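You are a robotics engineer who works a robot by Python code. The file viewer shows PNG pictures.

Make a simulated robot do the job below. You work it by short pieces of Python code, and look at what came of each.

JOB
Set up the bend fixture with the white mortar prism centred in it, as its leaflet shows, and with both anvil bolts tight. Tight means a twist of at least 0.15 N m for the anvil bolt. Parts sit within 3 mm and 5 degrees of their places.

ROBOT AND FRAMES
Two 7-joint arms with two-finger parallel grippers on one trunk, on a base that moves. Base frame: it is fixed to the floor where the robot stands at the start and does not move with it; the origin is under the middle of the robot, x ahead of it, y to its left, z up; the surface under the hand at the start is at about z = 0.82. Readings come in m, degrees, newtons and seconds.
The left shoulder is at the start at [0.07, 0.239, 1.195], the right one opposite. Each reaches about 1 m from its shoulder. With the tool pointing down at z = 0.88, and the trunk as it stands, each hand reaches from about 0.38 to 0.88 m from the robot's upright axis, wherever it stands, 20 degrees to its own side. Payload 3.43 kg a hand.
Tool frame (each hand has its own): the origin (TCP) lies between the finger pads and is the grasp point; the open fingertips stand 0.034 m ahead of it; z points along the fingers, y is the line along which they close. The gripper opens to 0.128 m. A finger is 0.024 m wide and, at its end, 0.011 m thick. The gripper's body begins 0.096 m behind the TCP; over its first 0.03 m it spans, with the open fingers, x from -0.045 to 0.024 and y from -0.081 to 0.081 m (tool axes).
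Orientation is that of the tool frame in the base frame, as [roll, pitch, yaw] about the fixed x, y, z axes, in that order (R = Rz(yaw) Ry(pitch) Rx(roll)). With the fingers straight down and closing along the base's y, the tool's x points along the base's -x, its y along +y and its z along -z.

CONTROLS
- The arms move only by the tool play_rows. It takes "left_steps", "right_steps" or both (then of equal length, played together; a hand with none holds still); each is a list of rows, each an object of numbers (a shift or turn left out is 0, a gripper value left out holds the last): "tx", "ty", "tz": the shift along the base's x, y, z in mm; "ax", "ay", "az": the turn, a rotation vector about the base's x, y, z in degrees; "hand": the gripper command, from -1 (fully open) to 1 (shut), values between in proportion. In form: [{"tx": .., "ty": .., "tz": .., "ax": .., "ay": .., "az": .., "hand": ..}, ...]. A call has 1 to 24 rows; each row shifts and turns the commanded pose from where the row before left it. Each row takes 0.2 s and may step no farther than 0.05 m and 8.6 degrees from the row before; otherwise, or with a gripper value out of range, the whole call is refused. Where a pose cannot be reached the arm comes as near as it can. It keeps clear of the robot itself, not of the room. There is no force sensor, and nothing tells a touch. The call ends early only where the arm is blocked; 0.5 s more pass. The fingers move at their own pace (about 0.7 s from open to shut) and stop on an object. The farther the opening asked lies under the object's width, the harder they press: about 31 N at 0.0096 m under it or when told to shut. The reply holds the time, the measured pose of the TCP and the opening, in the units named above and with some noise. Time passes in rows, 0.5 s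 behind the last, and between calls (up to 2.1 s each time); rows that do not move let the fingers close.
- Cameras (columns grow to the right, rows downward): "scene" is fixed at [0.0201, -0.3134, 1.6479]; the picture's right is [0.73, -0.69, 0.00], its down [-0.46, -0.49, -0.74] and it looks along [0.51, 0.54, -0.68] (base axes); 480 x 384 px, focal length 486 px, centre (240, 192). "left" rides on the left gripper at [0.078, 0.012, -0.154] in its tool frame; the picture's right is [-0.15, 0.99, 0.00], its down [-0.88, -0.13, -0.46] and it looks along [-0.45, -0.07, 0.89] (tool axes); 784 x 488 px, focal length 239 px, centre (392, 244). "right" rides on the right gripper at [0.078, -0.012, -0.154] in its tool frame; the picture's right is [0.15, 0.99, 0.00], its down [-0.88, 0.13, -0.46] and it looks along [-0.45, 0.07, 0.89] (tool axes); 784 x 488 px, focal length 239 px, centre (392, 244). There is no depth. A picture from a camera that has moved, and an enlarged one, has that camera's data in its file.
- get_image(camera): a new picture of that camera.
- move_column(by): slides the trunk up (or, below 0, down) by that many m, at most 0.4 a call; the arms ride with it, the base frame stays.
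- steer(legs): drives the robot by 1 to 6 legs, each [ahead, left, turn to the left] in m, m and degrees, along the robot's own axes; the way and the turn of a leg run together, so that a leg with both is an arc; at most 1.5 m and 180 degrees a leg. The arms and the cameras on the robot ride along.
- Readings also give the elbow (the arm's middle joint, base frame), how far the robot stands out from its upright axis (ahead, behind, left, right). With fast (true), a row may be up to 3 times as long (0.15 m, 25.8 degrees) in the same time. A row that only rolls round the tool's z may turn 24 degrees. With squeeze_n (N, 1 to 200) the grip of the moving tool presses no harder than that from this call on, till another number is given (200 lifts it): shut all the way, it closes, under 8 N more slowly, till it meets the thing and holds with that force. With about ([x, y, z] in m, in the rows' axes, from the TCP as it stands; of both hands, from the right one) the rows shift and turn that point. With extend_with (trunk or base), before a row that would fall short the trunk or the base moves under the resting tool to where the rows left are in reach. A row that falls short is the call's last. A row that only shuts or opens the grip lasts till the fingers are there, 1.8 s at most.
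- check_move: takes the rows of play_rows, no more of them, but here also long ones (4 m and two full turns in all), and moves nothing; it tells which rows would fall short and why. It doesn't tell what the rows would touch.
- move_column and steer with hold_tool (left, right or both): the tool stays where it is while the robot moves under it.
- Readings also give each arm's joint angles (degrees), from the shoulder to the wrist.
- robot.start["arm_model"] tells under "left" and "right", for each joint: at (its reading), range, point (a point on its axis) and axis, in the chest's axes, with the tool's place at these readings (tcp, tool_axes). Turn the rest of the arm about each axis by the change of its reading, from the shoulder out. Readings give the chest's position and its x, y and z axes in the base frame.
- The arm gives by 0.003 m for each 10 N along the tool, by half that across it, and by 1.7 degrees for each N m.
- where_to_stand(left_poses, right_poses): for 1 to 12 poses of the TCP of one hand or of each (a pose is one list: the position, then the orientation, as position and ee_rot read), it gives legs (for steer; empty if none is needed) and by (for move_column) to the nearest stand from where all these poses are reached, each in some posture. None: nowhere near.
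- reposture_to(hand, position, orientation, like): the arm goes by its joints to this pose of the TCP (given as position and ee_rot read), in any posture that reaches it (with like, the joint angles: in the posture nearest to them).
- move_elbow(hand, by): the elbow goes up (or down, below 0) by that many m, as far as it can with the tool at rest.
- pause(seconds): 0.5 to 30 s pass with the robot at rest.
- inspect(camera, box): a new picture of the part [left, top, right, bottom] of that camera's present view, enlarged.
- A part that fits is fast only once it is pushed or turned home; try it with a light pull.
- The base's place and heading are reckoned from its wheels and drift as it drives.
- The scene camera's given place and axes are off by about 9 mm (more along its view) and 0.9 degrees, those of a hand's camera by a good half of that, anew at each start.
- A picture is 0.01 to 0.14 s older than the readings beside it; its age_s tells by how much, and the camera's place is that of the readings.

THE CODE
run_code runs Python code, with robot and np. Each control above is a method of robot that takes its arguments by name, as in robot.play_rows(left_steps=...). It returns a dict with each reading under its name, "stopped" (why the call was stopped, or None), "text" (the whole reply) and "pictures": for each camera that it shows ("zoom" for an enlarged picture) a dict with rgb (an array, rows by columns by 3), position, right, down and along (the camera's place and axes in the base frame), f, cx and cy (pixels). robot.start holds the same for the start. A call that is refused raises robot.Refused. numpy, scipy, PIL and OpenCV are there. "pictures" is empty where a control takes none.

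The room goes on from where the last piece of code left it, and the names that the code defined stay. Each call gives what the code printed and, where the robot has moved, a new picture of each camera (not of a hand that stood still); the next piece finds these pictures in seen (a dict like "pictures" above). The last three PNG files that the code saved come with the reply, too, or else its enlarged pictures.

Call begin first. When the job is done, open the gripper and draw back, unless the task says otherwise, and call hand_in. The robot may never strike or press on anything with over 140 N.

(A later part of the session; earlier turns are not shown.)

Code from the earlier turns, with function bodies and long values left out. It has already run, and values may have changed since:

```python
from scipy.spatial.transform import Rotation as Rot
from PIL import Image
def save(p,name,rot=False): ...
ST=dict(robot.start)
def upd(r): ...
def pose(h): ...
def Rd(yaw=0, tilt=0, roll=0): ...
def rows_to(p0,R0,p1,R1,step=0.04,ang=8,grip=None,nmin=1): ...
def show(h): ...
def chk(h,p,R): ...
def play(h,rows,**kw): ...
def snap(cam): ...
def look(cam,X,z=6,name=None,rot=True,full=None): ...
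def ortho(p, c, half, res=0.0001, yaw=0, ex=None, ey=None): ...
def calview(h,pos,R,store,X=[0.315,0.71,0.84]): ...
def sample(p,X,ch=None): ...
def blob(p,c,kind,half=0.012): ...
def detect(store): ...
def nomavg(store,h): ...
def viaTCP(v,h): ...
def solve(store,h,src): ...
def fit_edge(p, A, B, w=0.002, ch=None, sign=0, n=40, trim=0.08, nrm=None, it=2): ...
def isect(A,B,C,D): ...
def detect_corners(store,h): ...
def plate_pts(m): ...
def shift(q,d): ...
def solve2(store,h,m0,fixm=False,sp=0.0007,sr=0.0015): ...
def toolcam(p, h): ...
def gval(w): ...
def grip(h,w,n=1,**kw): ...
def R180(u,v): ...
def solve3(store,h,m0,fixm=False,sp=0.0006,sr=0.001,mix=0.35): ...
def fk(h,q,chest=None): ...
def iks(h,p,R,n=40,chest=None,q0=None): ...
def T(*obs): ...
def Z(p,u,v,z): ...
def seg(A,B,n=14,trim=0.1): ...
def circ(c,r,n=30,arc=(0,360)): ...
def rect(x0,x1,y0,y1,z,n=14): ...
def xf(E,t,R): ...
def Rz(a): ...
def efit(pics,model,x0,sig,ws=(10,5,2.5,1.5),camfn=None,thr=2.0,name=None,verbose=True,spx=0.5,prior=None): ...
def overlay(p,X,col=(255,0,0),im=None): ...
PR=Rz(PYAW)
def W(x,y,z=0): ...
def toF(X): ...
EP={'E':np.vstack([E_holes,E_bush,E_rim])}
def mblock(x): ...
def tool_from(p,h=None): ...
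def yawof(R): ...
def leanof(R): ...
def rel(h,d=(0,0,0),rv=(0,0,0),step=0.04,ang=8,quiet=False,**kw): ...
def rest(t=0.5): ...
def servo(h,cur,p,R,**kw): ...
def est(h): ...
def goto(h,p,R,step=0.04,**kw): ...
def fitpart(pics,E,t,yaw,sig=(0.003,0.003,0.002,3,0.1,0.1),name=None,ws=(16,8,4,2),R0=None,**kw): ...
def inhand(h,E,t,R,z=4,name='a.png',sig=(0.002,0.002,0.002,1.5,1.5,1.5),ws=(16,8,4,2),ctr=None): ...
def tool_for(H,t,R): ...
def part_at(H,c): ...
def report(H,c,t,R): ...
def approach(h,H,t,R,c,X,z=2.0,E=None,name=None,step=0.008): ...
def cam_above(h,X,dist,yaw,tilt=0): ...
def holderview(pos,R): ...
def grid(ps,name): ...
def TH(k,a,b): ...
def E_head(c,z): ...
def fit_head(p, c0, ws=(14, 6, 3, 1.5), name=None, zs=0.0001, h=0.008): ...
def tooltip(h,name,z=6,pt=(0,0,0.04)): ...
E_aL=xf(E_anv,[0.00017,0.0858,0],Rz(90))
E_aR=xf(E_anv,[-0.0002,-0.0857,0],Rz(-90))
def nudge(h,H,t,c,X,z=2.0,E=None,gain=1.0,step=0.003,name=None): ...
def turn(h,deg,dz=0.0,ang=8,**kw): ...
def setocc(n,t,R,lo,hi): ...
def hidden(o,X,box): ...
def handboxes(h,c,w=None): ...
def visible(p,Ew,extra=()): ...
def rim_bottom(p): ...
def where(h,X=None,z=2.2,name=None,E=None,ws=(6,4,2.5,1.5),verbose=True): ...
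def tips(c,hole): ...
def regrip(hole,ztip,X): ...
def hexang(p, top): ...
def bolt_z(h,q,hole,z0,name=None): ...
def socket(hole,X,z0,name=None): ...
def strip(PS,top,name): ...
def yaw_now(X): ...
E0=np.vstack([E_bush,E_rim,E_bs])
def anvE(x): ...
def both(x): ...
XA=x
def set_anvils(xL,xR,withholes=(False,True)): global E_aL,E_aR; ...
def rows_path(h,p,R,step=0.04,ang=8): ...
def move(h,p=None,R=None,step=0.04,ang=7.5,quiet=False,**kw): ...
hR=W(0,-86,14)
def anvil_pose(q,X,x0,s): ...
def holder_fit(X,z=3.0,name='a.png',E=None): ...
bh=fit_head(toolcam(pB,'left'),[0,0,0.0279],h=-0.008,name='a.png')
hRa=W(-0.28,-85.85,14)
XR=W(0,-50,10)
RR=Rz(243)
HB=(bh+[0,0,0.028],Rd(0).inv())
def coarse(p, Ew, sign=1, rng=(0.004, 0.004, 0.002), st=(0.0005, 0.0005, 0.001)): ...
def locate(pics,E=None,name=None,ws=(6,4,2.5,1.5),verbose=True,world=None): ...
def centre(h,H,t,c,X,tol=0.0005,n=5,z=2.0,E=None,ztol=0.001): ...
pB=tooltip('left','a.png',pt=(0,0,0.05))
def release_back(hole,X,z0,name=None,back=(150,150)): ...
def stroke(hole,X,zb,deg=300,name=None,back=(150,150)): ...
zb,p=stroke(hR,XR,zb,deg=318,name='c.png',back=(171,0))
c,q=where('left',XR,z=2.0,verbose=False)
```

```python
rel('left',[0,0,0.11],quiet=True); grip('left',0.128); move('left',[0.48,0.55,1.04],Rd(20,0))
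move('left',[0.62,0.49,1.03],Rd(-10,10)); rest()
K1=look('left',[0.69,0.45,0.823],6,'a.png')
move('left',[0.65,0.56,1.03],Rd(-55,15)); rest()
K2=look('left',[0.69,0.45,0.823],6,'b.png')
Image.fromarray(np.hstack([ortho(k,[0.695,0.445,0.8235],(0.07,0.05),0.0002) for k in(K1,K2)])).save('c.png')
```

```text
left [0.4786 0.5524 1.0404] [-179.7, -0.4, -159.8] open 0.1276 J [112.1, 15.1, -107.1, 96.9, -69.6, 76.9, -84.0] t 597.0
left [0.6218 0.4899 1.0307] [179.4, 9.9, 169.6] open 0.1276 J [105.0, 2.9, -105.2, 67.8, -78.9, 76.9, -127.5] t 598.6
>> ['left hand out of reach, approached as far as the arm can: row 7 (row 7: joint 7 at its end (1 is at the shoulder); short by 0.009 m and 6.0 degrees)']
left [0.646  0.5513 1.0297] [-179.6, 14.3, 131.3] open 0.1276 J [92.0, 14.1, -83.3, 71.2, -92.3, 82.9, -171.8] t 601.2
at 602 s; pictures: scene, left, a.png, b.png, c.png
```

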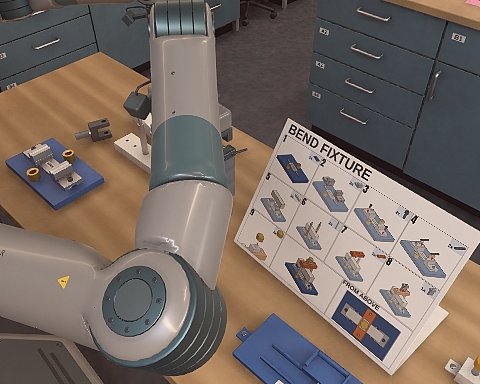

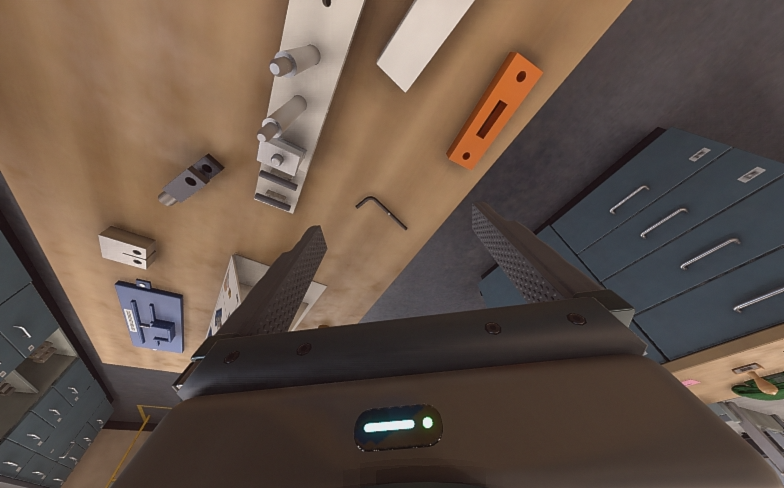

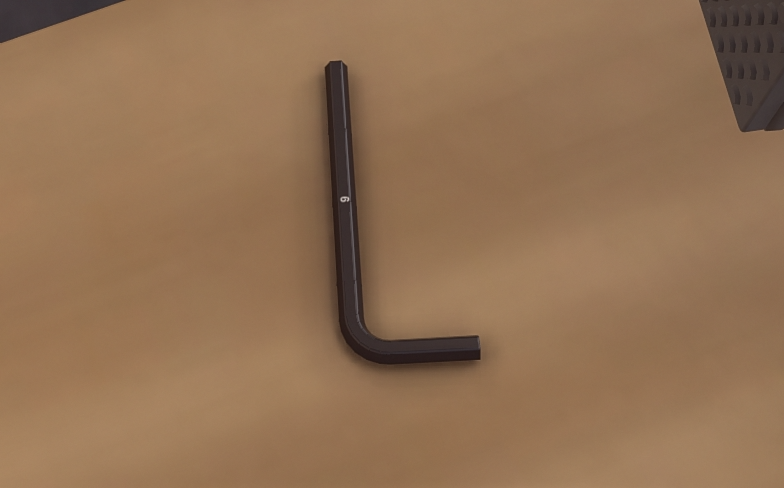

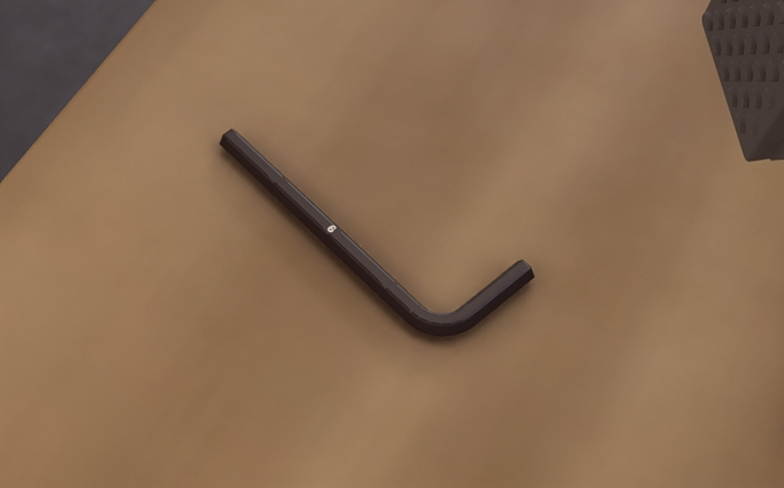

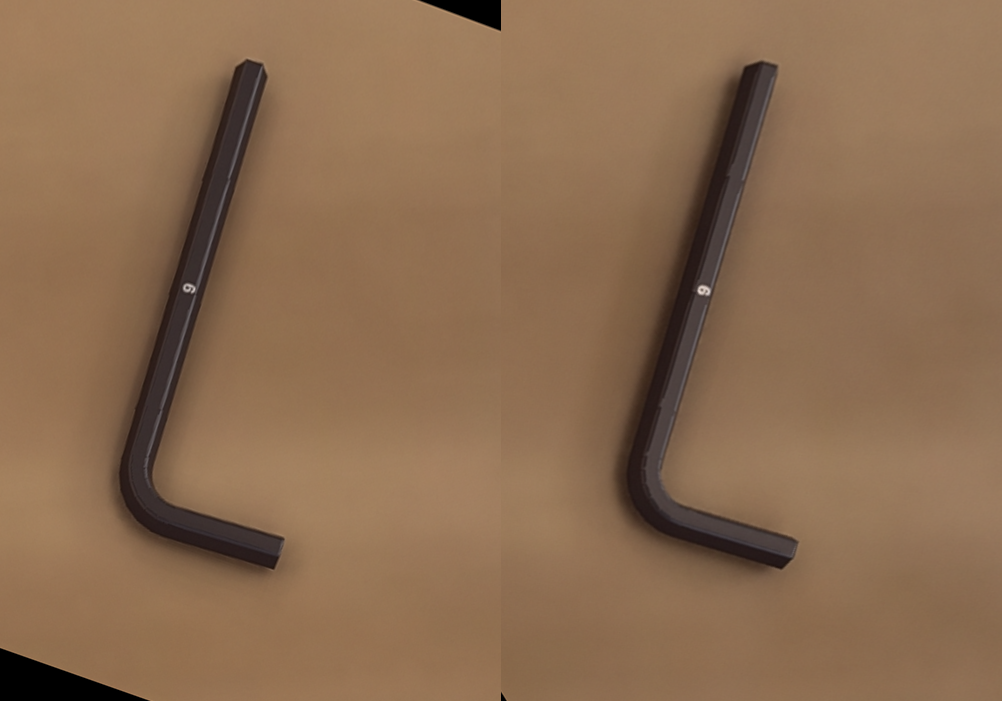

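```python
def hexbar(o,A,B,u,v,n=14,trim=0.02):
    # silhouette edges of a hexagon bar A-B (corners along u, flats along v), seen from o; all in one frame
    A,B,u,v=[np.array(a,float) for a in(A,B,u,v)]; d=(B-A)/np.linalg.norm(B-A)
    C=[0.003464*(np.cos(k*np.pi/3)*u+np.sin(k*np.pi/3)*v) for k in range(6)]
    side=np.cross(d,(A+B)/2-o); s=[c@side for c in C]
    return np.vstack([seg(A+C[k],B+C[k],n,trim) for k in(int(np.argmax(s)),int(np.argmin(s)))])
KL,KS=0.092,0.033
def key_edges(p,t,R,lng=(0.012,0.09),sh=(0.012,0.031)):
    o=R.inv().apply(np.array(p['position'])-t)
    return np.vstack([hexbar(o,(lng[0],0,0),(lng[1],0,0),(0,1,0),(0,0,1),20),hexbar(o,(0,-sh[0],0),(0,-sh[1],0),(1,0,0),(0,0,1),12)])
def fitkey(pics,t,R,sig,name=None,ws=(16,8,4,2),**kw):
    Rf=lambda x:Rot.from_rotvec(x[3:6],degrees=True)*R
    Es=[key_edges(p,t,R,**kw) for p in pics]
    x,sd=efit(pics,lambda x:[xf(E,x[:3],Rf(x)) for E in Es],np.r_[t,0,0,0],sig,ws=ws,name=name,thr=1.0)
    print('  key',x[:3],'turn',np.round(x[3:],2),'sd',np.round(sd[:3]*1000,2),np.round(sd[3:],2)); return x[:3],Rf(x)
tK,RK=fitkey([K1,K2],np.array([0.6635,0.4705,0.8230]),Rz(-16),[0.003,0.003,0.0005,0.05,0.05,3],name='a.png'); KEY0=(tK.copy(),RK); print(RK.as_euler('ZYX',degrees=True))
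LEAF=np.array([np.array([0.50,0.228,0.82])+a*np.array([-0.013,-0.398,0])+b*np.array([0.158,-0.005,0.266]) for a in np.linspace(0,1,21) for b in np.linspace(0,1,16)])
def armpts(h,q=None):
    t,R,P=fk(h,ST[h+'_joint angles'] if q is None else q); return np.vstack([np.linspace(P[1],P[3],12),np.linspace(P[3],P[5],12),np.linspace(P[5],t,8)])
def leafgap(h,q=None): return round(float(np.min(np.linalg.norm(armpts(h,q)[:,None]-LEAF[None],axis=2))),3)
move('left',[0.55,0.70,1.10],Rd(0,0)); move('left',[0.42,0.90,1.12],Rd(20,0))
move('right',[0.38,0.38,1.15],Rd(0,0)); print(ST['right_elbow'],leafgap('right'))
r=upd(robot.steer(legs=[[0.08,0,0]])); print(r['robot x, y, heading'],r['stopped'],leafgap('right'))
move('right',[0.62,0.45,1.10],Rd(-16,0)); print(ST['right_elbow'],leafgap('right'))
```

```text
efit n 109 good 67 of 128
  key [0.6644 0.4702 0.8218] turn [ 0.    0.01 -0.38] sd [0.1  0.09 0.18] [0.05 0.05 0.09]
[-16.3808   0.0071   0.0009]
left [0.5499 0.6979 1.0994] [-179.7, 0.0, 179.7] open 0.1276 J [99.6, 29.6, -83.5, 88.6, -81.8, 101.0, -120.3] t 603.6
left [0.4195 0.9007 1.124 ] [179.7, -0.1, -159.9] open 0.1276 J [102.3, 60.4, -80.2, 112.4, -76.3, 106.5, -105.6] t 605.6
right [0.3805 0.3832 1.148 ] [-179.8, 0.3, 180.0] open 0.1273 J [111.1, 39.7, -84.4, 119.5, -66.8, 98.4, -97.4] t 607.4
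[0.3013, 0.0602, 1.3259] 0.316
[-0.0188, 0.5445, 0.4] None 0.259
right [0.6173 0.4493 1.101 ] [180.0, -0.3, 164.0] open 0.1273 J [104.4, 25.0, -89.8, 88.9, -76.9, 96.4, -98.9] t 610.9
[0.446, 0.1577, 1.2944] 0.227
at 611 s; pictures: scene, right, left, a.png
```

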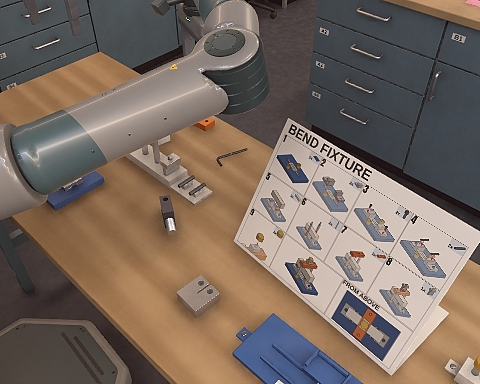

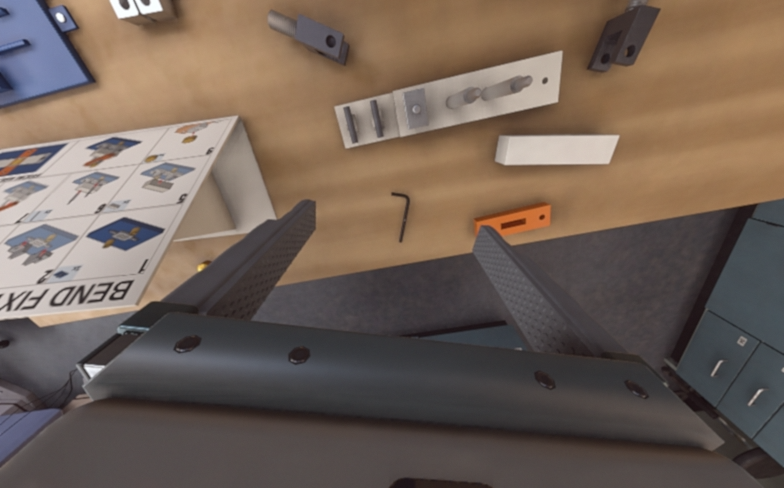

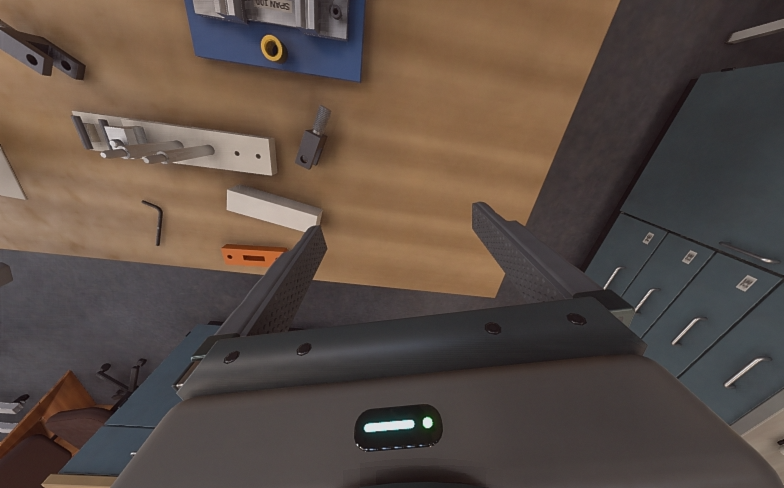

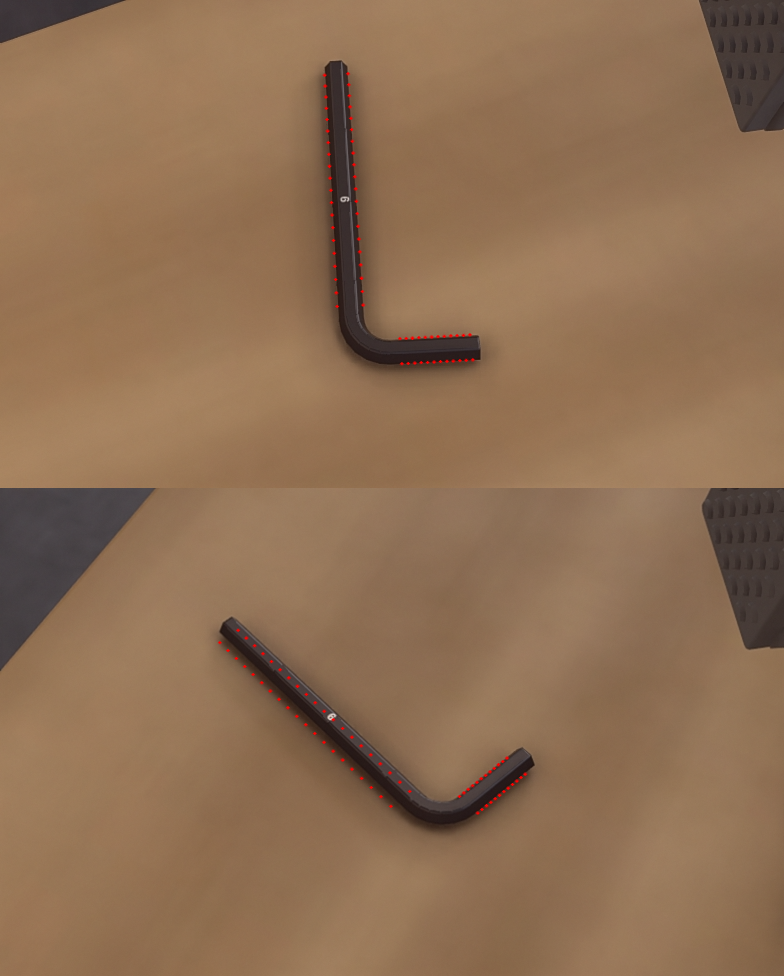

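```python
grip('right',0.022); g=tK+RK.apply([0.056,0,0])
chk('right',[g[0],g[1],0.855],Rd(-16.4))
move('right',[g[0],g[1],0.98],Rd(-16.4)); print(ST['right_elbow'],leafgap('right'))
goto('right',[g[0],g[1],0.82+0.034+0.02],Rd(-16.4),step=0.02); print(ST['right_elbow'],leafgap('right'))
def keyfit_table(h,t,R,name='a.png'):
    f=snap(h); p=look(h,t+R.apply([0.04,-0.005,0]),3.6,full=f)
    E=key_edges(p,t,R); E=np.vstack([E,seg((0.092,-0.0016,0.003),(0.092,0.0016,0.003),5)])
    d=coarse(p,xf(E,t,R),rng=(0.006,0.006,0.0),st=(0.0004,0.0004,0.001))
    t,R=fitpart([p],E,t+d,0,sig=(0.002,0.002,0.0001,1,0.02,0.02),R0=R,name=name,ws=(6,4,2),thr=1.0); return t,R,tool_from(p),p
t,R,c,p=keyfit_table('right',np.r_[tK[:2],0.8225],RK); print('in tool',c[1].inv().apply(t+R.apply([0.056,0,0])-c[0])*1000,yawof(c[1]),leanof(c[1]))
```

```text
every row is in reach
right [0.7214 0.4549 0.9801] [179.8, 0.2, 163.4] open 0.0219 J [94.4, 16.7, -94.6, 66.5, -85.0, 88.2, -113.7] t 613.7
[0.473, 0.2159, 1.2221] 0.183
right [0.7191 0.4556 0.8744] [179.9, 0.2, 163.5] open 0.0219 J [86.4, 16.3, -97.2, 65.7, -90.0, 80.9, -113.5] t 617.1
[0.4762, 0.2202, 1.1673] 0.137
  efit n 69 good 32 of 69
  part [0.6626 0.469  0.8225] ypr [-16.01   0.01   0.  ] sd [0.07 0.09 0.09] [0.1  0.02 0.02]
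in tool [ 0.0512 -1.9549 51.9663] -16.458032104652663 [0.14 0.03]
at 617 s; pictures: scene, right, a.png
```

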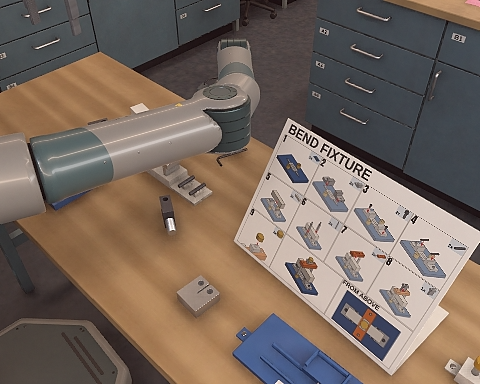

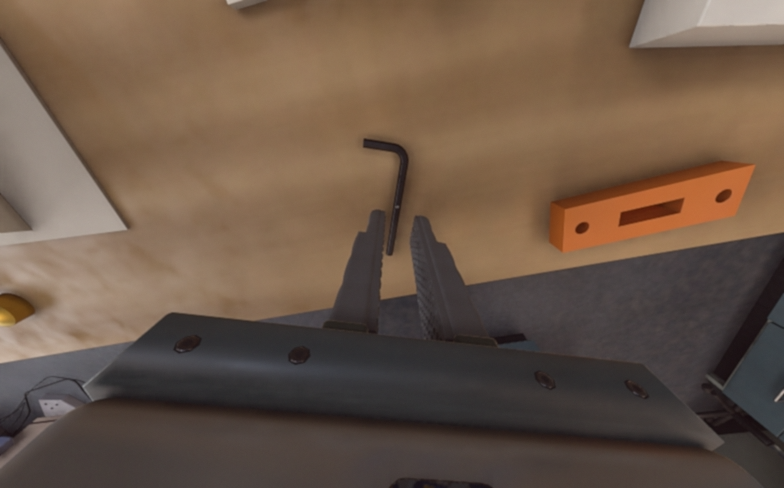

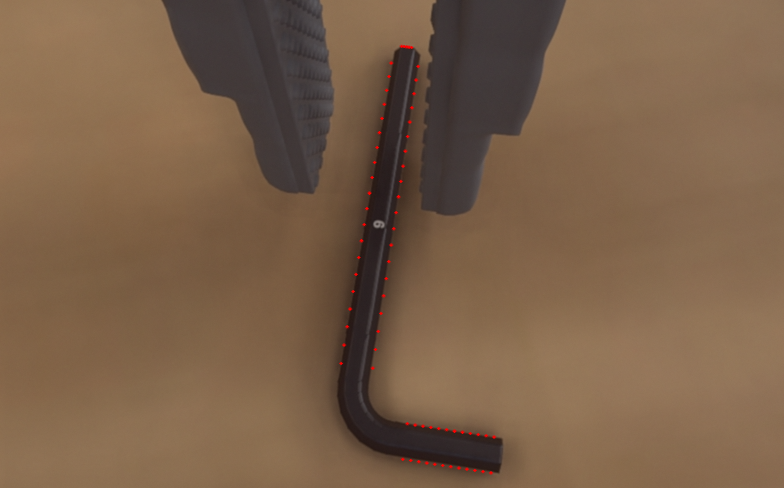

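```python
def hexbar(o,A,B,u,v,n=14,trim=0.02,r=0.00325):
    A,B,u,v=[np.array(a,float) for a in(A,B,u,v)]; d=(B-A)/np.linalg.norm(B-A)
    C=[r*(np.cos(k*np.pi/3)*u+np.sin(k*np.pi/3)*v) for k in range(6)]
    side=np.cross(d,(A+B)/2-o); s=[c@side for c in C]
    return np.vstack([seg(A+C[k],B+C[k],n,trim) for k in(int(np.argmax(s)),int(np.argmin(s)))])
t,R,c,p=keyfit_table('right',t,R); g=t+R.apply([0.056,0,0])
servo('right',c,[g[0],g[1],0.8195+0.034+0.006],Rd(-16.2),step=0.006); rest()
t,R,c,p=keyfit_table('right',t,R); print('in tool',c[1].inv().apply(t+R.apply([0.056,0,0])-c[0])*1000,yawof(c[1]),leanof(c[1]))
def keyspan(p):
    # distance from the camera by the key's apparent length
    E=key_edges(p,t,R); E=np.vstack([E,seg((0.092,-0.0014,0.003),(0.092,0.0014,0.003),12)])
    tt,RR_=fitpart([p],E,t,0,sig=(0.003,0.002,0.004,1,0.02,0.02),R0=R,ws=(4,3,2),thr=1.0,verbose=False); c=tool_from(p); return c[1].inv().apply(tt+RR_.apply([0.056,0,0])-c[0])*1000
print(keyspan(p))
for k in range(3):
    it=c[1].inv().apply(t+R.apply([0.056,0,0])-c[0])
    rel('right',c[1].apply([0,it[1]*0.7,0.002]),quiet=True); rest(); t,R,c,p=keyfit_table('right',t,R); print(k,'tcp z',c[0][2],ST['right_position'][2],'span fit',keyspan(p))
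```

```text
efit n 69 good 64 of 69
  part [0.6629 0.4691 0.8224] ypr [-16.25   0.01   0.  ] sd [0.05 0.06 0.1 ] [0.07 0.02 0.02]
right [0.7195 0.4533 0.8588] [180.0, 0.1, 163.5] open 0.0219 J [85.3, 16.1, -97.5, 64.8, -90.5, 79.8, -114.1] t 618.1
  efit n 69 good 68 of 69
  part [0.6649 0.4682 0.8225] ypr [-16.33   0.01   0.  ] sd [0.05 0.06 0.09] [0.07 0.02 0.02]
in tool [ 0.8988 -0.8918 37.2971] -16.49947620803292 [0.1 0. ]
  part [0.6649 0.4682 0.8227] ypr [-16.3    0.01   0.  ] sd [0.06 0.06 0.14] [0.07 0.02 0.02]
[ 0.9388 -0.9095 37.0672]
  efit n 66 good 59 of 69
  part [0.6645 0.4698 0.8225] ypr [-16.29   0.01   0.  ] sd [0.05 0.05 0.1 ] [0.06 0.02 0.02]
  part [0.6647 0.4699 0.8212] ypr [-16.28   0.01   0.  ] sd [0.06 0.06 0.13] [0.07 0.02 0.02]
0 tcp z 0.8561914580462896 0.8553 span fit [ 0.9604 -0.2144 34.9966]
  efit n 69 good 63 of 69
  part [0.6651 0.469  0.8224] ypr [-16.28   0.01   0.  ] sd [0.05 0.05 0.1 ] [0.07 0.02 0.02]
  part [0.6651 0.469  0.8218] ypr [-16.29   0.01   0.  ] sd [0.06 0.06 0.13] [0.07 0.02 0.02]
1 tcp z 0.855584237070085 0.8564 span fit [ 0.9318  0.4192 33.8384]
  efit n 60 good 59 of 69
  part [0.663  0.4698 0.8224] ypr [-16.39   0.02   0.  ] sd [0.05 0.06 0.09] [0.07 0.02 0.02]
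  part [0.6631 0.4698 0.8221] ypr [-16.42   0.02   0.  ] sd [0.06 0.06 0.13] [0.07 0.02 0.02]
2 tcp z 0.8549171791138325 0.8541 span fit [ 1.2195  0.1733 32.8126]
at 622 s; pictures: scene, right, a.png
```

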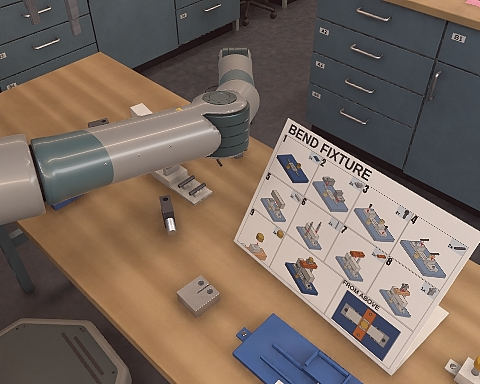

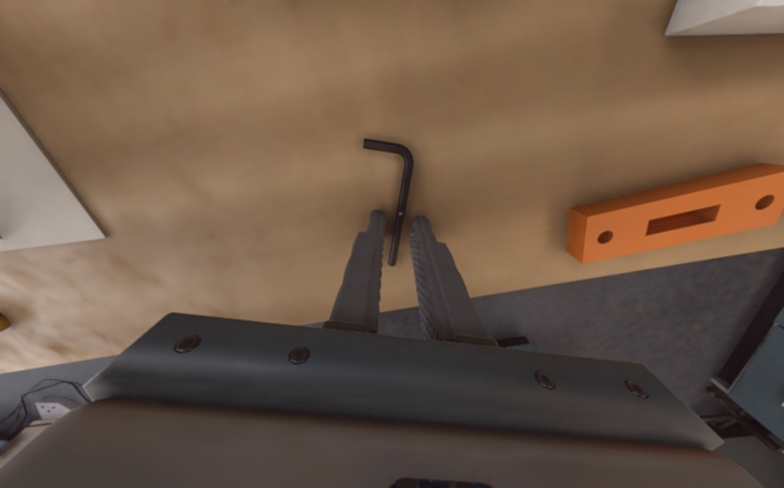

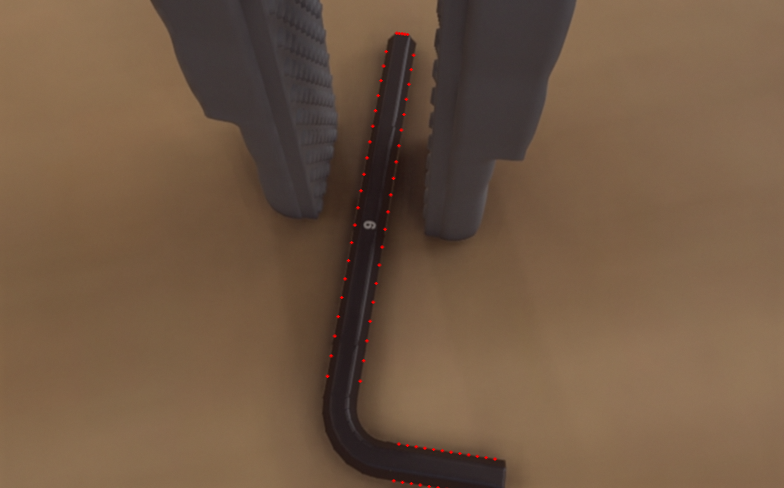

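```python
zs=[32.81]
for k in range(2):
    rel('right',[0,0,-0.0015],quiet=True); rest(); t,R,c,p=keyfit_table('right',t,R); s_=keyspan(p); print(k,'tcp z',c[0][2],ST['right_position'][2],'span fit',s_); zs.append(s_[2])
    if zs[-2]-zs[-1]<0.4: break
```

```text
efit n 66 good 63 of 69
  part [0.664  0.4696 0.8224] ypr [-16.32   0.01   0.  ] sd [0.05 0.05 0.09] [0.06 0.02 0.02]
  part [0.6642 0.4697 0.8206] ypr [-16.32   0.02   0.  ] sd [0.06 0.06 0.13] [0.07 0.02 0.02]
0 tcp z 0.8533977699917964 0.8541 span fit [ 1.2363  0.2072 32.7647]
at 623 s; pictures: scene, a.png
```

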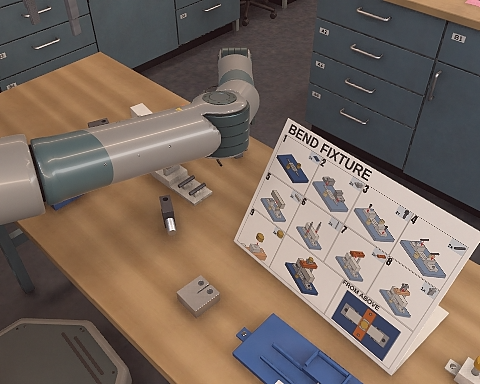

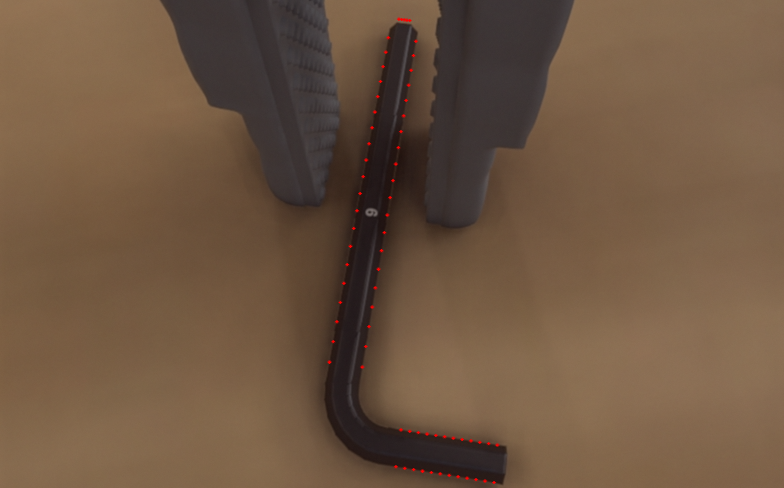

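```python
rel('right',[0,0,0.0022],quiet=True); grip('right',0.012,2)
print(grip('right',0.0,6,squeeze_n=15))
t,R,c,p=keyfit_table('right',t,R,name='a.png')
KR=(c[1].inv().apply(t-c[0]),c[1].inv()*R)
rel('right',[0,0,0.03],step=0.005); rest()
def keyhand(h,H,name='b.png',sig=(0.002,0.001,0.0005,4,1,1),z=3.6,ctr=(0.035,-0.005,0),**kw):
    f=snap(h); c=tool_from(f); p=look(h,c[0]+c[1].apply(H[0]+H[1].apply(ctr)),z,full=f); return fitkey([toolcam(p,h)],H[0],H[1],sig,name=name,**kw)
KR2=keyhand('right',KR); print(KR[0],KR2[0])
```

```text
0.0061
  efit n 58 good 49 of 69
  part [0.6645 0.4706 0.8224] ypr [-16.8    0.01   0.  ] sd [0.06 0.06 0.1 ] [0.09 0.02 0.02]
right [0.7189 0.4519 0.883 ] [-179.9, 0.0, 163.4] open 0.0061 J [87.1, 16.6, -96.8, 65.8, -89.6, 81.7, -113.7] t 627.0
  efit n 59 good 52 of 64
  key [0.0567 0.0004 0.0314] turn [ 1.28 -0.81  0.02] sd [0.09 0.09 0.47] [2.19 0.91 0.14]
[0.0566 0.0005 0.0319] [0.0567 0.0004 0.0314]
at 627 s; pictures: scene, right, a.png, b.png
```

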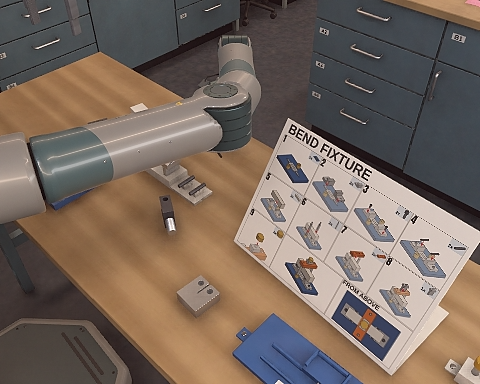

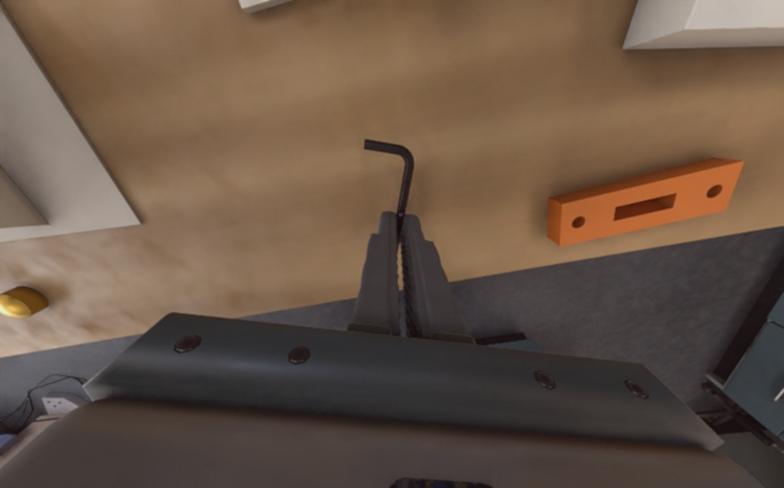

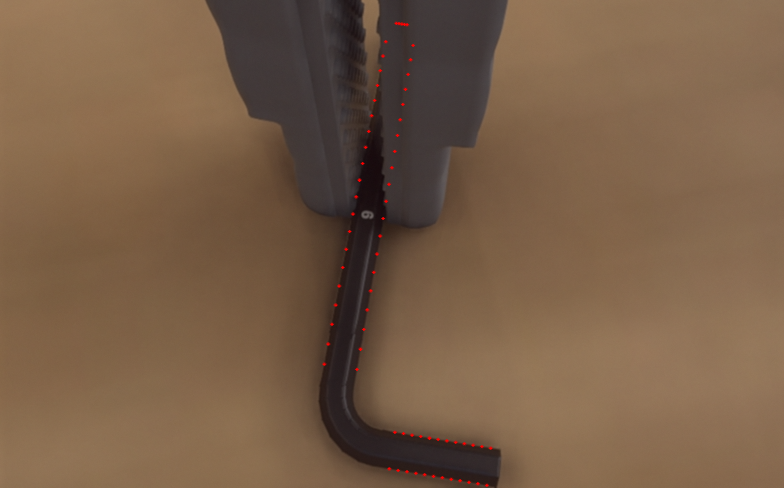

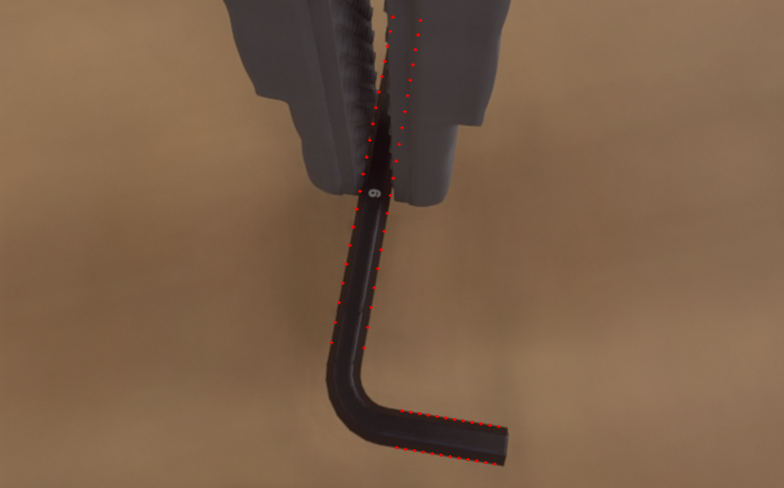

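```python
KR=(np.array([0.0566,0.0004,0.0322]),KR[1])
rel('right',[0,0,0.20],step=0.03); move('right',[0.52,0.46,1.10],Rd(-16),step=0.03); print(leafgap('right'))
r=upd(robot.steer(legs=[[-0.10,0,0]])); print(r['robot x, y, heading'],r['stopped']); show('right'); show('left')
for psi in(-16,-30,0):
    Rk=Rz(psi)*Rot.from_euler('x',90,degrees=True); tk=np.array([0.38,0.60,1.04]); tp,tR=tool_for(KR,tk,Rk); print(psi,tp,tR.as_euler('xyz',degrees=True))
    print(robot.check_move(right_steps=rows_to(*pose('right'),tp,tR,0.05,8))['text'])
    q=iks('right',tp,tR,1,q0=np.array(ST['right_joint angles'])); print([np.round(a) for a in q],[fk('right',a)[2][3] for a in q])
```

```text
right [0.7177 0.4507 1.0841] [-179.9, 0.0, 163.4] open 0.0061 J [102.7, 15.9, -92.6, 63.5, -79.7, 96.1, -115.3] t 629.4
right [0.5224 0.4626 1.1002] [-180.0, -0.3, 164.4] open 0.0061 J [106.5, 28.1, -88.5, 107.6, -73.3, 94.3, -83.7] t 631.4
0.268
[-0.1136, 0.5461, 0.3] None
right [0.4265 0.4626 1.1009] [-179.8, -0.3, 164.4] open 0.0061 J [106.5, 28.1, -88.6, 107.5, -73.2, 94.4, -83.8] t 633.3
left [0.4027 0.9032 1.1231] [179.7, -0.1, -159.8] open 0.1276 J [103.3, 60.0, -79.8, 111.9, -75.5, 107.5, -105.5] t 633.3
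-16 [0.4255 0.5534 1.0398] [ 89.8904   0.2728 163.9524]
every row is in reach
[array([  54.,   46.,  -70.,  123.,  -93.,    7., -111.])] [array([0.2247, 0.0181, 1.0126])]
-30 [0.4129 0.5438 1.0398] [ 89.8904   0.2728 149.9524]
every row is in reach
[array([  19.,   23.,  -25.,  134., -126.,   45.,  -99.])] [array([0.1164, 0.1521, 0.8216])]
0 [0.4366 0.5678 1.0398] [ 89.8904   0.2728 179.9524]
every row is in reach
[array([  38.,   30.,  -38.,  109.,  -67.,   47., -142.])] [array([0.2162, 0.1131, 0.9051])]
at 633 s; pictures: scene, right, left
```

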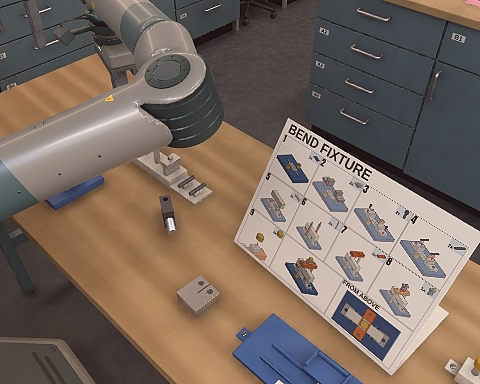

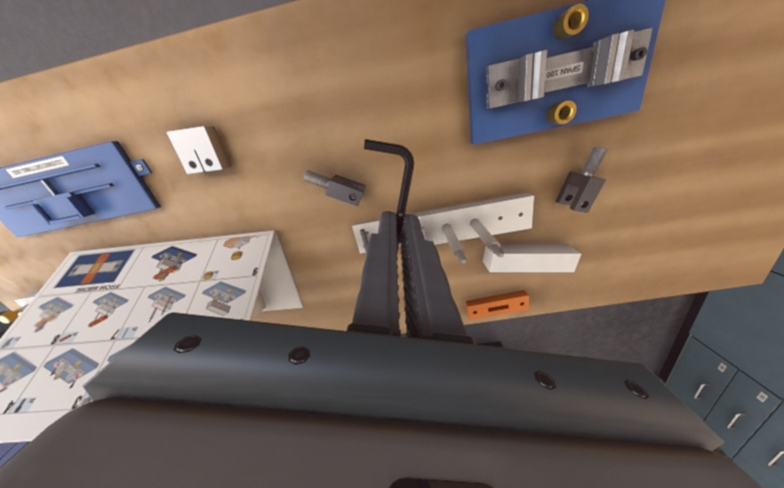

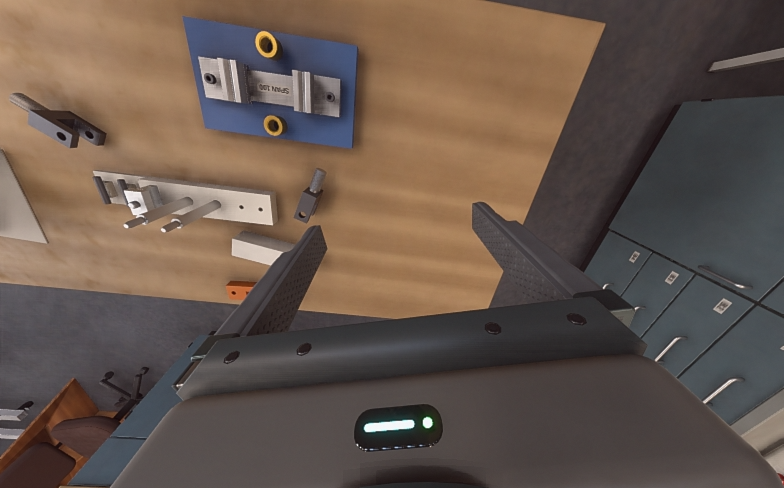

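```python
Rk=Rz(10)*Rot.from_euler('x',90,degrees=True); tk=np.array([0.38,0.60,1.14]); tp,tR=tool_for(KR,tk,Rk)
p0,R0=pose('right'); rv=(tR*R0.inv()).as_rotvec()
for k in range(1,5):
    pk=p0+(tp-p0)*k/4; Rk_=Rot.from_rotvec(rv*k/4)*R0
    r=play('right',rows_to(*pose('right'),pk,Rk_,0.02,5)); show('right'); print(ST['right_elbow'],leafgap('right'))
    if ST['right_elbow'][2]<1.0: break
HAND_R=(tp,tR)
KR2=keyhand('right',KR,name='a.png',lng=(0.012,0.044))
```

```text
right [0.4284 0.4915 1.1091] [158.0, -4.0, 170.4] open 0.0061 J [98.8, 35.4, -79.6, 110.4, -72.9, 80.0, -92.1] t 634.8
[0.3214, 0.0881, 1.2534] 0.338
right [0.4336 0.5196 1.1212] [134.5, -5.4, 177.5] open 0.0061 J [87.1, 40.4, -70.7, 111.5, -69.2, 64.1, -104.8] t 636.2
[0.3071, 0.0547, 1.1873] 0.312
right [0.4396 0.5487 1.13  ] [112.5, -4.0, -175.9] open 0.0061 J [73.8, 40.1, -62.2, 109.6, -60.4, 51.5, -122.5] t 637.7
[0.2951, 0.0514, 1.1085] 0.263
right [0.4394 0.5785 1.1404] [89.9, 0.4, -170.2] open 0.0061 J [57.2, 32.5, -49.3, 105.1, -48.9, 48.0, -145.0] t 639.1
[0.2883, 0.1014, 1.008] 0.215
  efit n 64 good 51 of 64
  key [0.0568 0.0005 0.0319] turn [ 2.62 -0.47  0.2 ] sd [0.1  0.1  0.47] [2.09 0.93 0.19]
at 639 s; pictures: scene, right, a.png
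```

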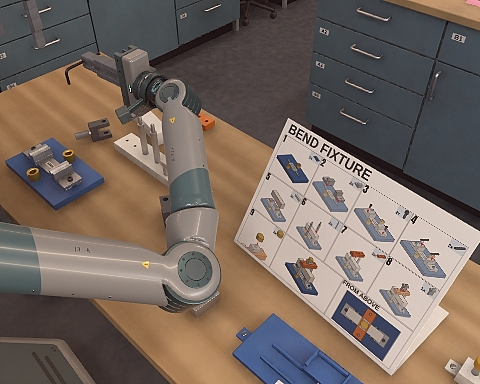

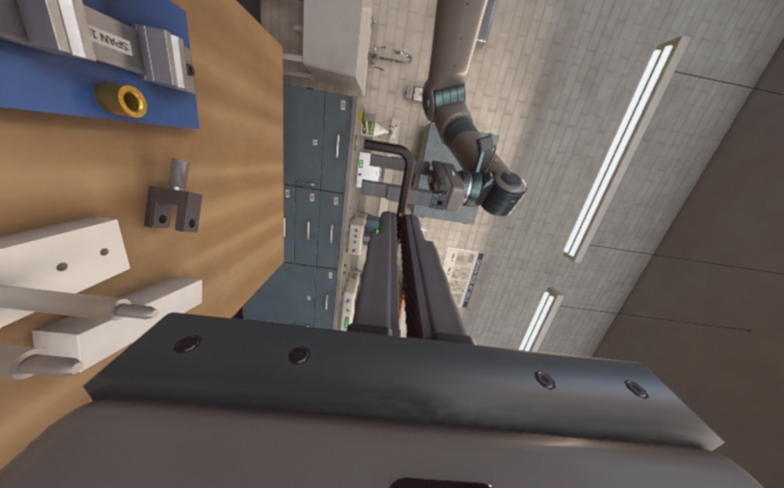

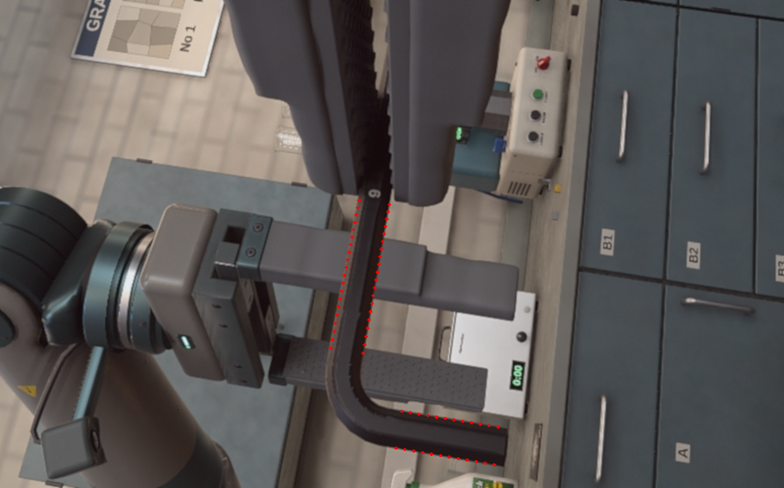

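```python
cr=est('right'); tk,Rk=part_at(KR,cr); print(tk,Rk.as_euler('xyz',degrees=True))
grip('left',0.030); aK=Rk.apply([1,0,0]); yk=np.degrees(np.arctan2(aK[1],aK[0]))
move('left',[0.40,0.78,1.24],Rd(yk)); goto('left',tk+0.007*aK+[0,0,0.020+0.04],Rd(yk),step=0.03)
print(ST['left_elbow'],ST['right_elbow'])
f=snap('left'); p=look('left',tk+[0.01,0,-0.01],4,full=f); c=tool_from(p)
d=coarse(p,xf(key_edges(p,tk,Rk,lng=(0.012,0.04)),tk,Rk),rng=(0.006,0.006,0.0),st=(0.0004,0.0004,0.001)); print(d)
t,R=fitkey([p],tk+d,Rk,(0.002,0.002,0.001,2,1,1),name='a.png',ws=(6,4,2),lng=(0.012,0.04))
save(p,'b.png',True)
```

```text
[0.378  0.6008 1.1401] [89.9994 -0.2477  9.8495]
left [0.4   0.777 1.241] [179.7, 0.2, -169.8] open 0.0299 J [124.1, 42.7, -91.1, 104.3, -60.1, 104.7, -105.0] t 642.4
left [0.3854 0.6016 1.2002] [-179.8, -0.1, -170.2] open 0.0299 J [121.1, 23.6, -91.2, 104.6, -59.9, 93.4, -89.0] t 646.8
[0.2995, 0.9302, 1.3997] [0.2876, 0.0957, 1.0106]
[-0.0016 -0.0024 -0.    ]
  efit n 64 good 62 of 64
  key [0.3761 0.5984 1.1407] turn [ 0.7  -0.34  0.33] sd [0.73 0.12 0.93] [0.33 0.96 0.23]
at 647 s; pictures: scene, left, a.png, b.png
```

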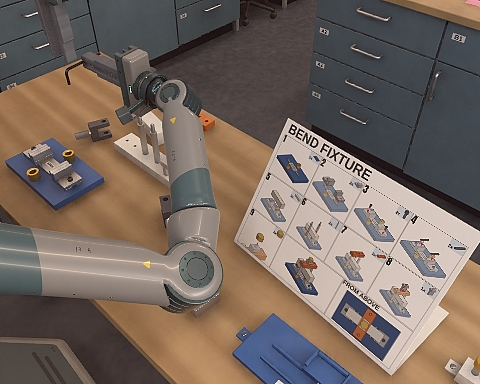

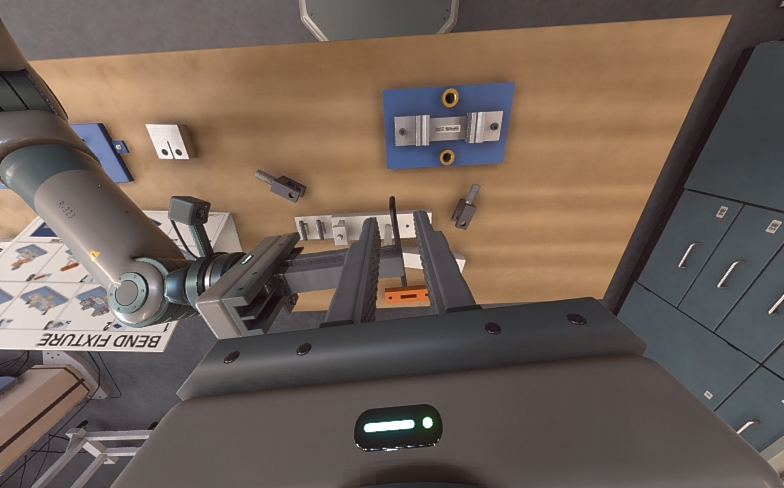

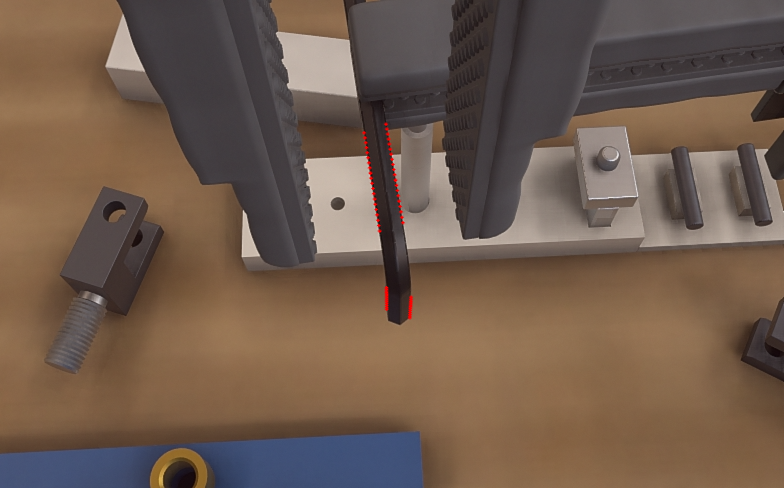

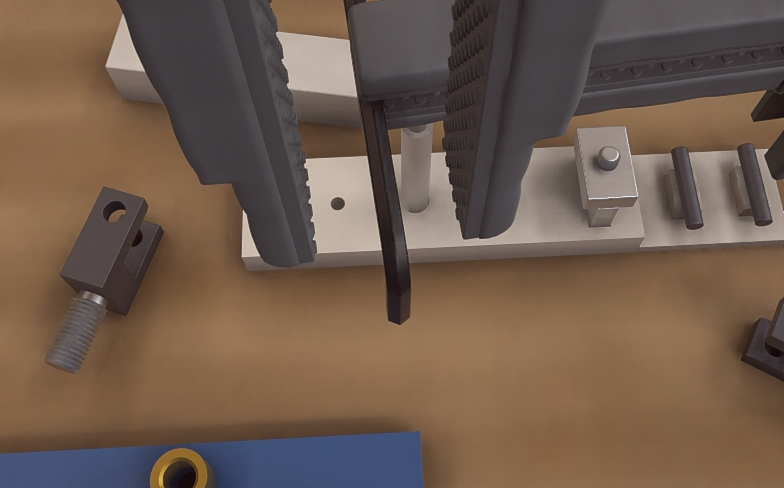

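```python
def see_key_left(t,R,name='a.png'):
    f=snap('left'); p=look('left',t+[0.005,0,-0.01],5,full=f); c=tool_from(p)
    d=coarse(p,xf(key_edges(p,t,R,lng=(0.012,0.04)),t,R),rng=(0.0001,0.004,0.0),st=(0.0004,0.0003,0.001))
    t,R=fitkey([p],t+d,R,(0.001,0.002,0.001,2,0.5,1),name=name,ws=(6,4,2),lng=(0.012,0.04)); 
    H=(c[1].inv().apply(t-c[0]),c[1].inv()*R); print('  key in left tool',H[0]*1000,np.round((H[1]*(Rd(0).inv()*Rot.from_euler('x',90,degrees=True)).inv()).as_rotvec(degrees=True),2)); return t,R,c,H
aK=R.apply([1,0,0]); yk=np.degrees(np.arctan2(aK[1],aK[0]))
servo('left',c,t+0.007*aK+[0,0,0.020],Rd(yk),step=0.008); rest()
t,R,c,KLH=see_key_left(t,Rk)
for k in range(3):
    if abs(KLH[0][1])<0.0004: break
    rel('left',c[1].apply([0,KLH[0][1]*0.9,0]),quiet=True); rest(); t,R,c,KLH=see_key_left(t,Rk)
pR=look('right',t+[0.01,0,0],3,'b.png')
```

```text
left [0.3853 0.6014 1.1625] [179.7, -0.3, -169.6] open 0.0299 J [118.7, 23.7, -93.3, 107.6, -62.4, 90.3, -87.0] t 648.2
  efit n 64 good 55 of 64
  key [0.3766 0.5984 1.1421] turn [ 0.31 -0.21  0.21] sd [0.56 0.1  0.84] [0.22 0.49 0.16]
  key in left tool [ 7.9453 -1.1044 19.862 ] [-0.06 -0.88  0.21]
  efit n 64 good 63 of 64
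  key [0.3761 0.5978 1.1435] turn [ 0.07 -0.1   0.13] sd [0.54 0.1  0.83] [0.2  0.49 0.14]
  key in left tool [ 8.4479  0.2988 16.9562] [ 0.19 -0.71  0.31]
at 650 s; pictures: scene, left, a.png, b.png
```

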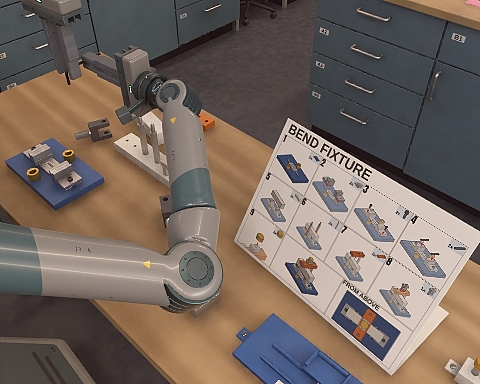

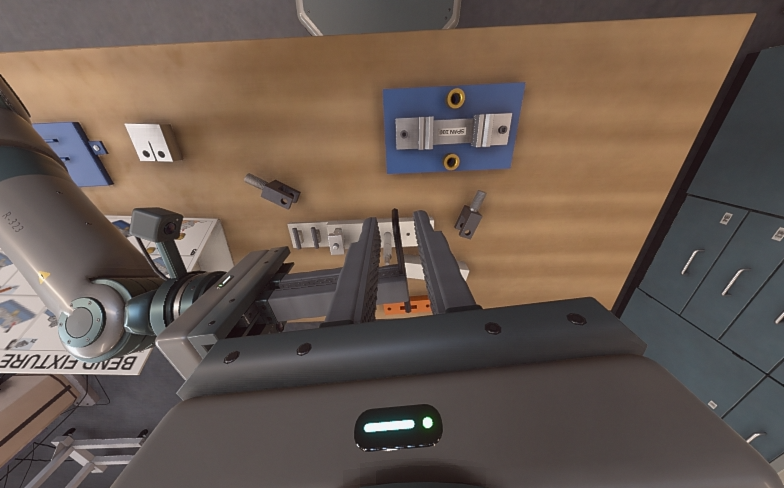

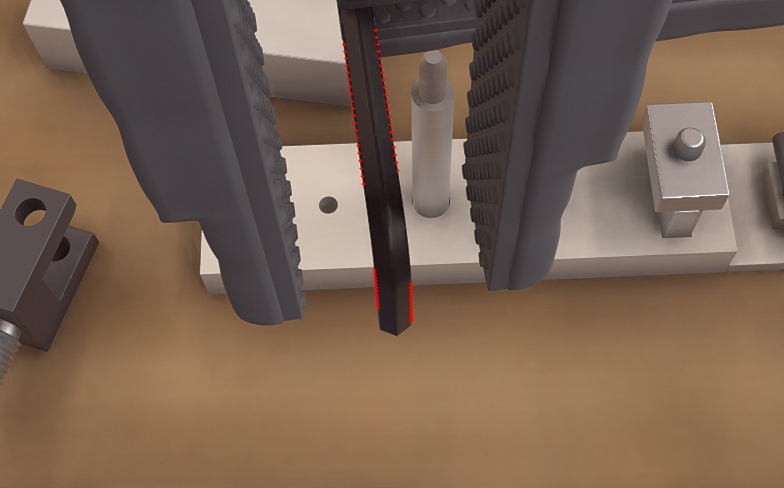

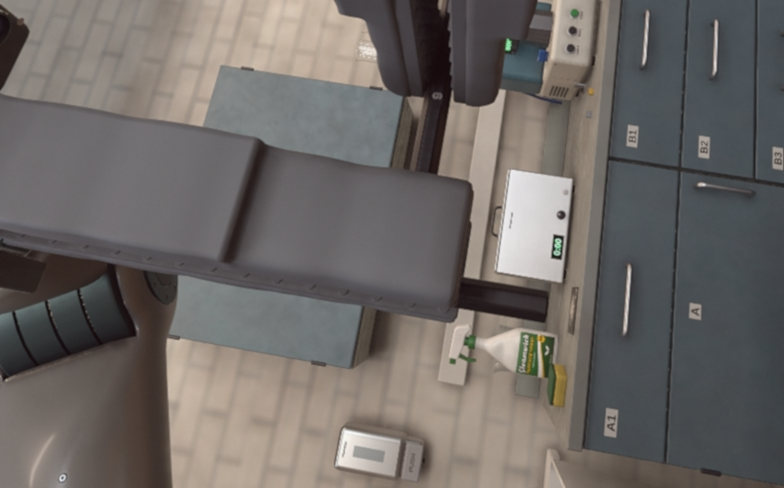

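```python
grip('left',0.011,3); print(grip('left',0.0,4))
tooltip('left','a.png',z=5)
grip('right',0.025,4); cr=est('right'); HO=dict(right=cr,left=est('left'),qL=ST['left_joint angles'],qR=ST['right_joint angles'])
rel('right',cr[1].apply([0,0,-0.06]),step=0.015); rest(); print(ST['left_opening'],ST['right_elbow'])
pL=tooltip('left','b.png',z=5); c=tool_from(pL); pR=look('right',c[0]+c[1].apply([-0.02,0,0.035]),3.5,'c.png')
```

```text
0.0054
right [0.4491 0.5211 1.1403] [89.8, 0.4, -170.2] open 0.025 J [55.5, 37.1, -45.5, 103.6, -43.9, 53.6, -148.5] t 655.3
0.0048 [0.2638, 0.0665, 1.0105]
at 656 s; pictures: scene, right, left, a.png, b.png, c.png
```

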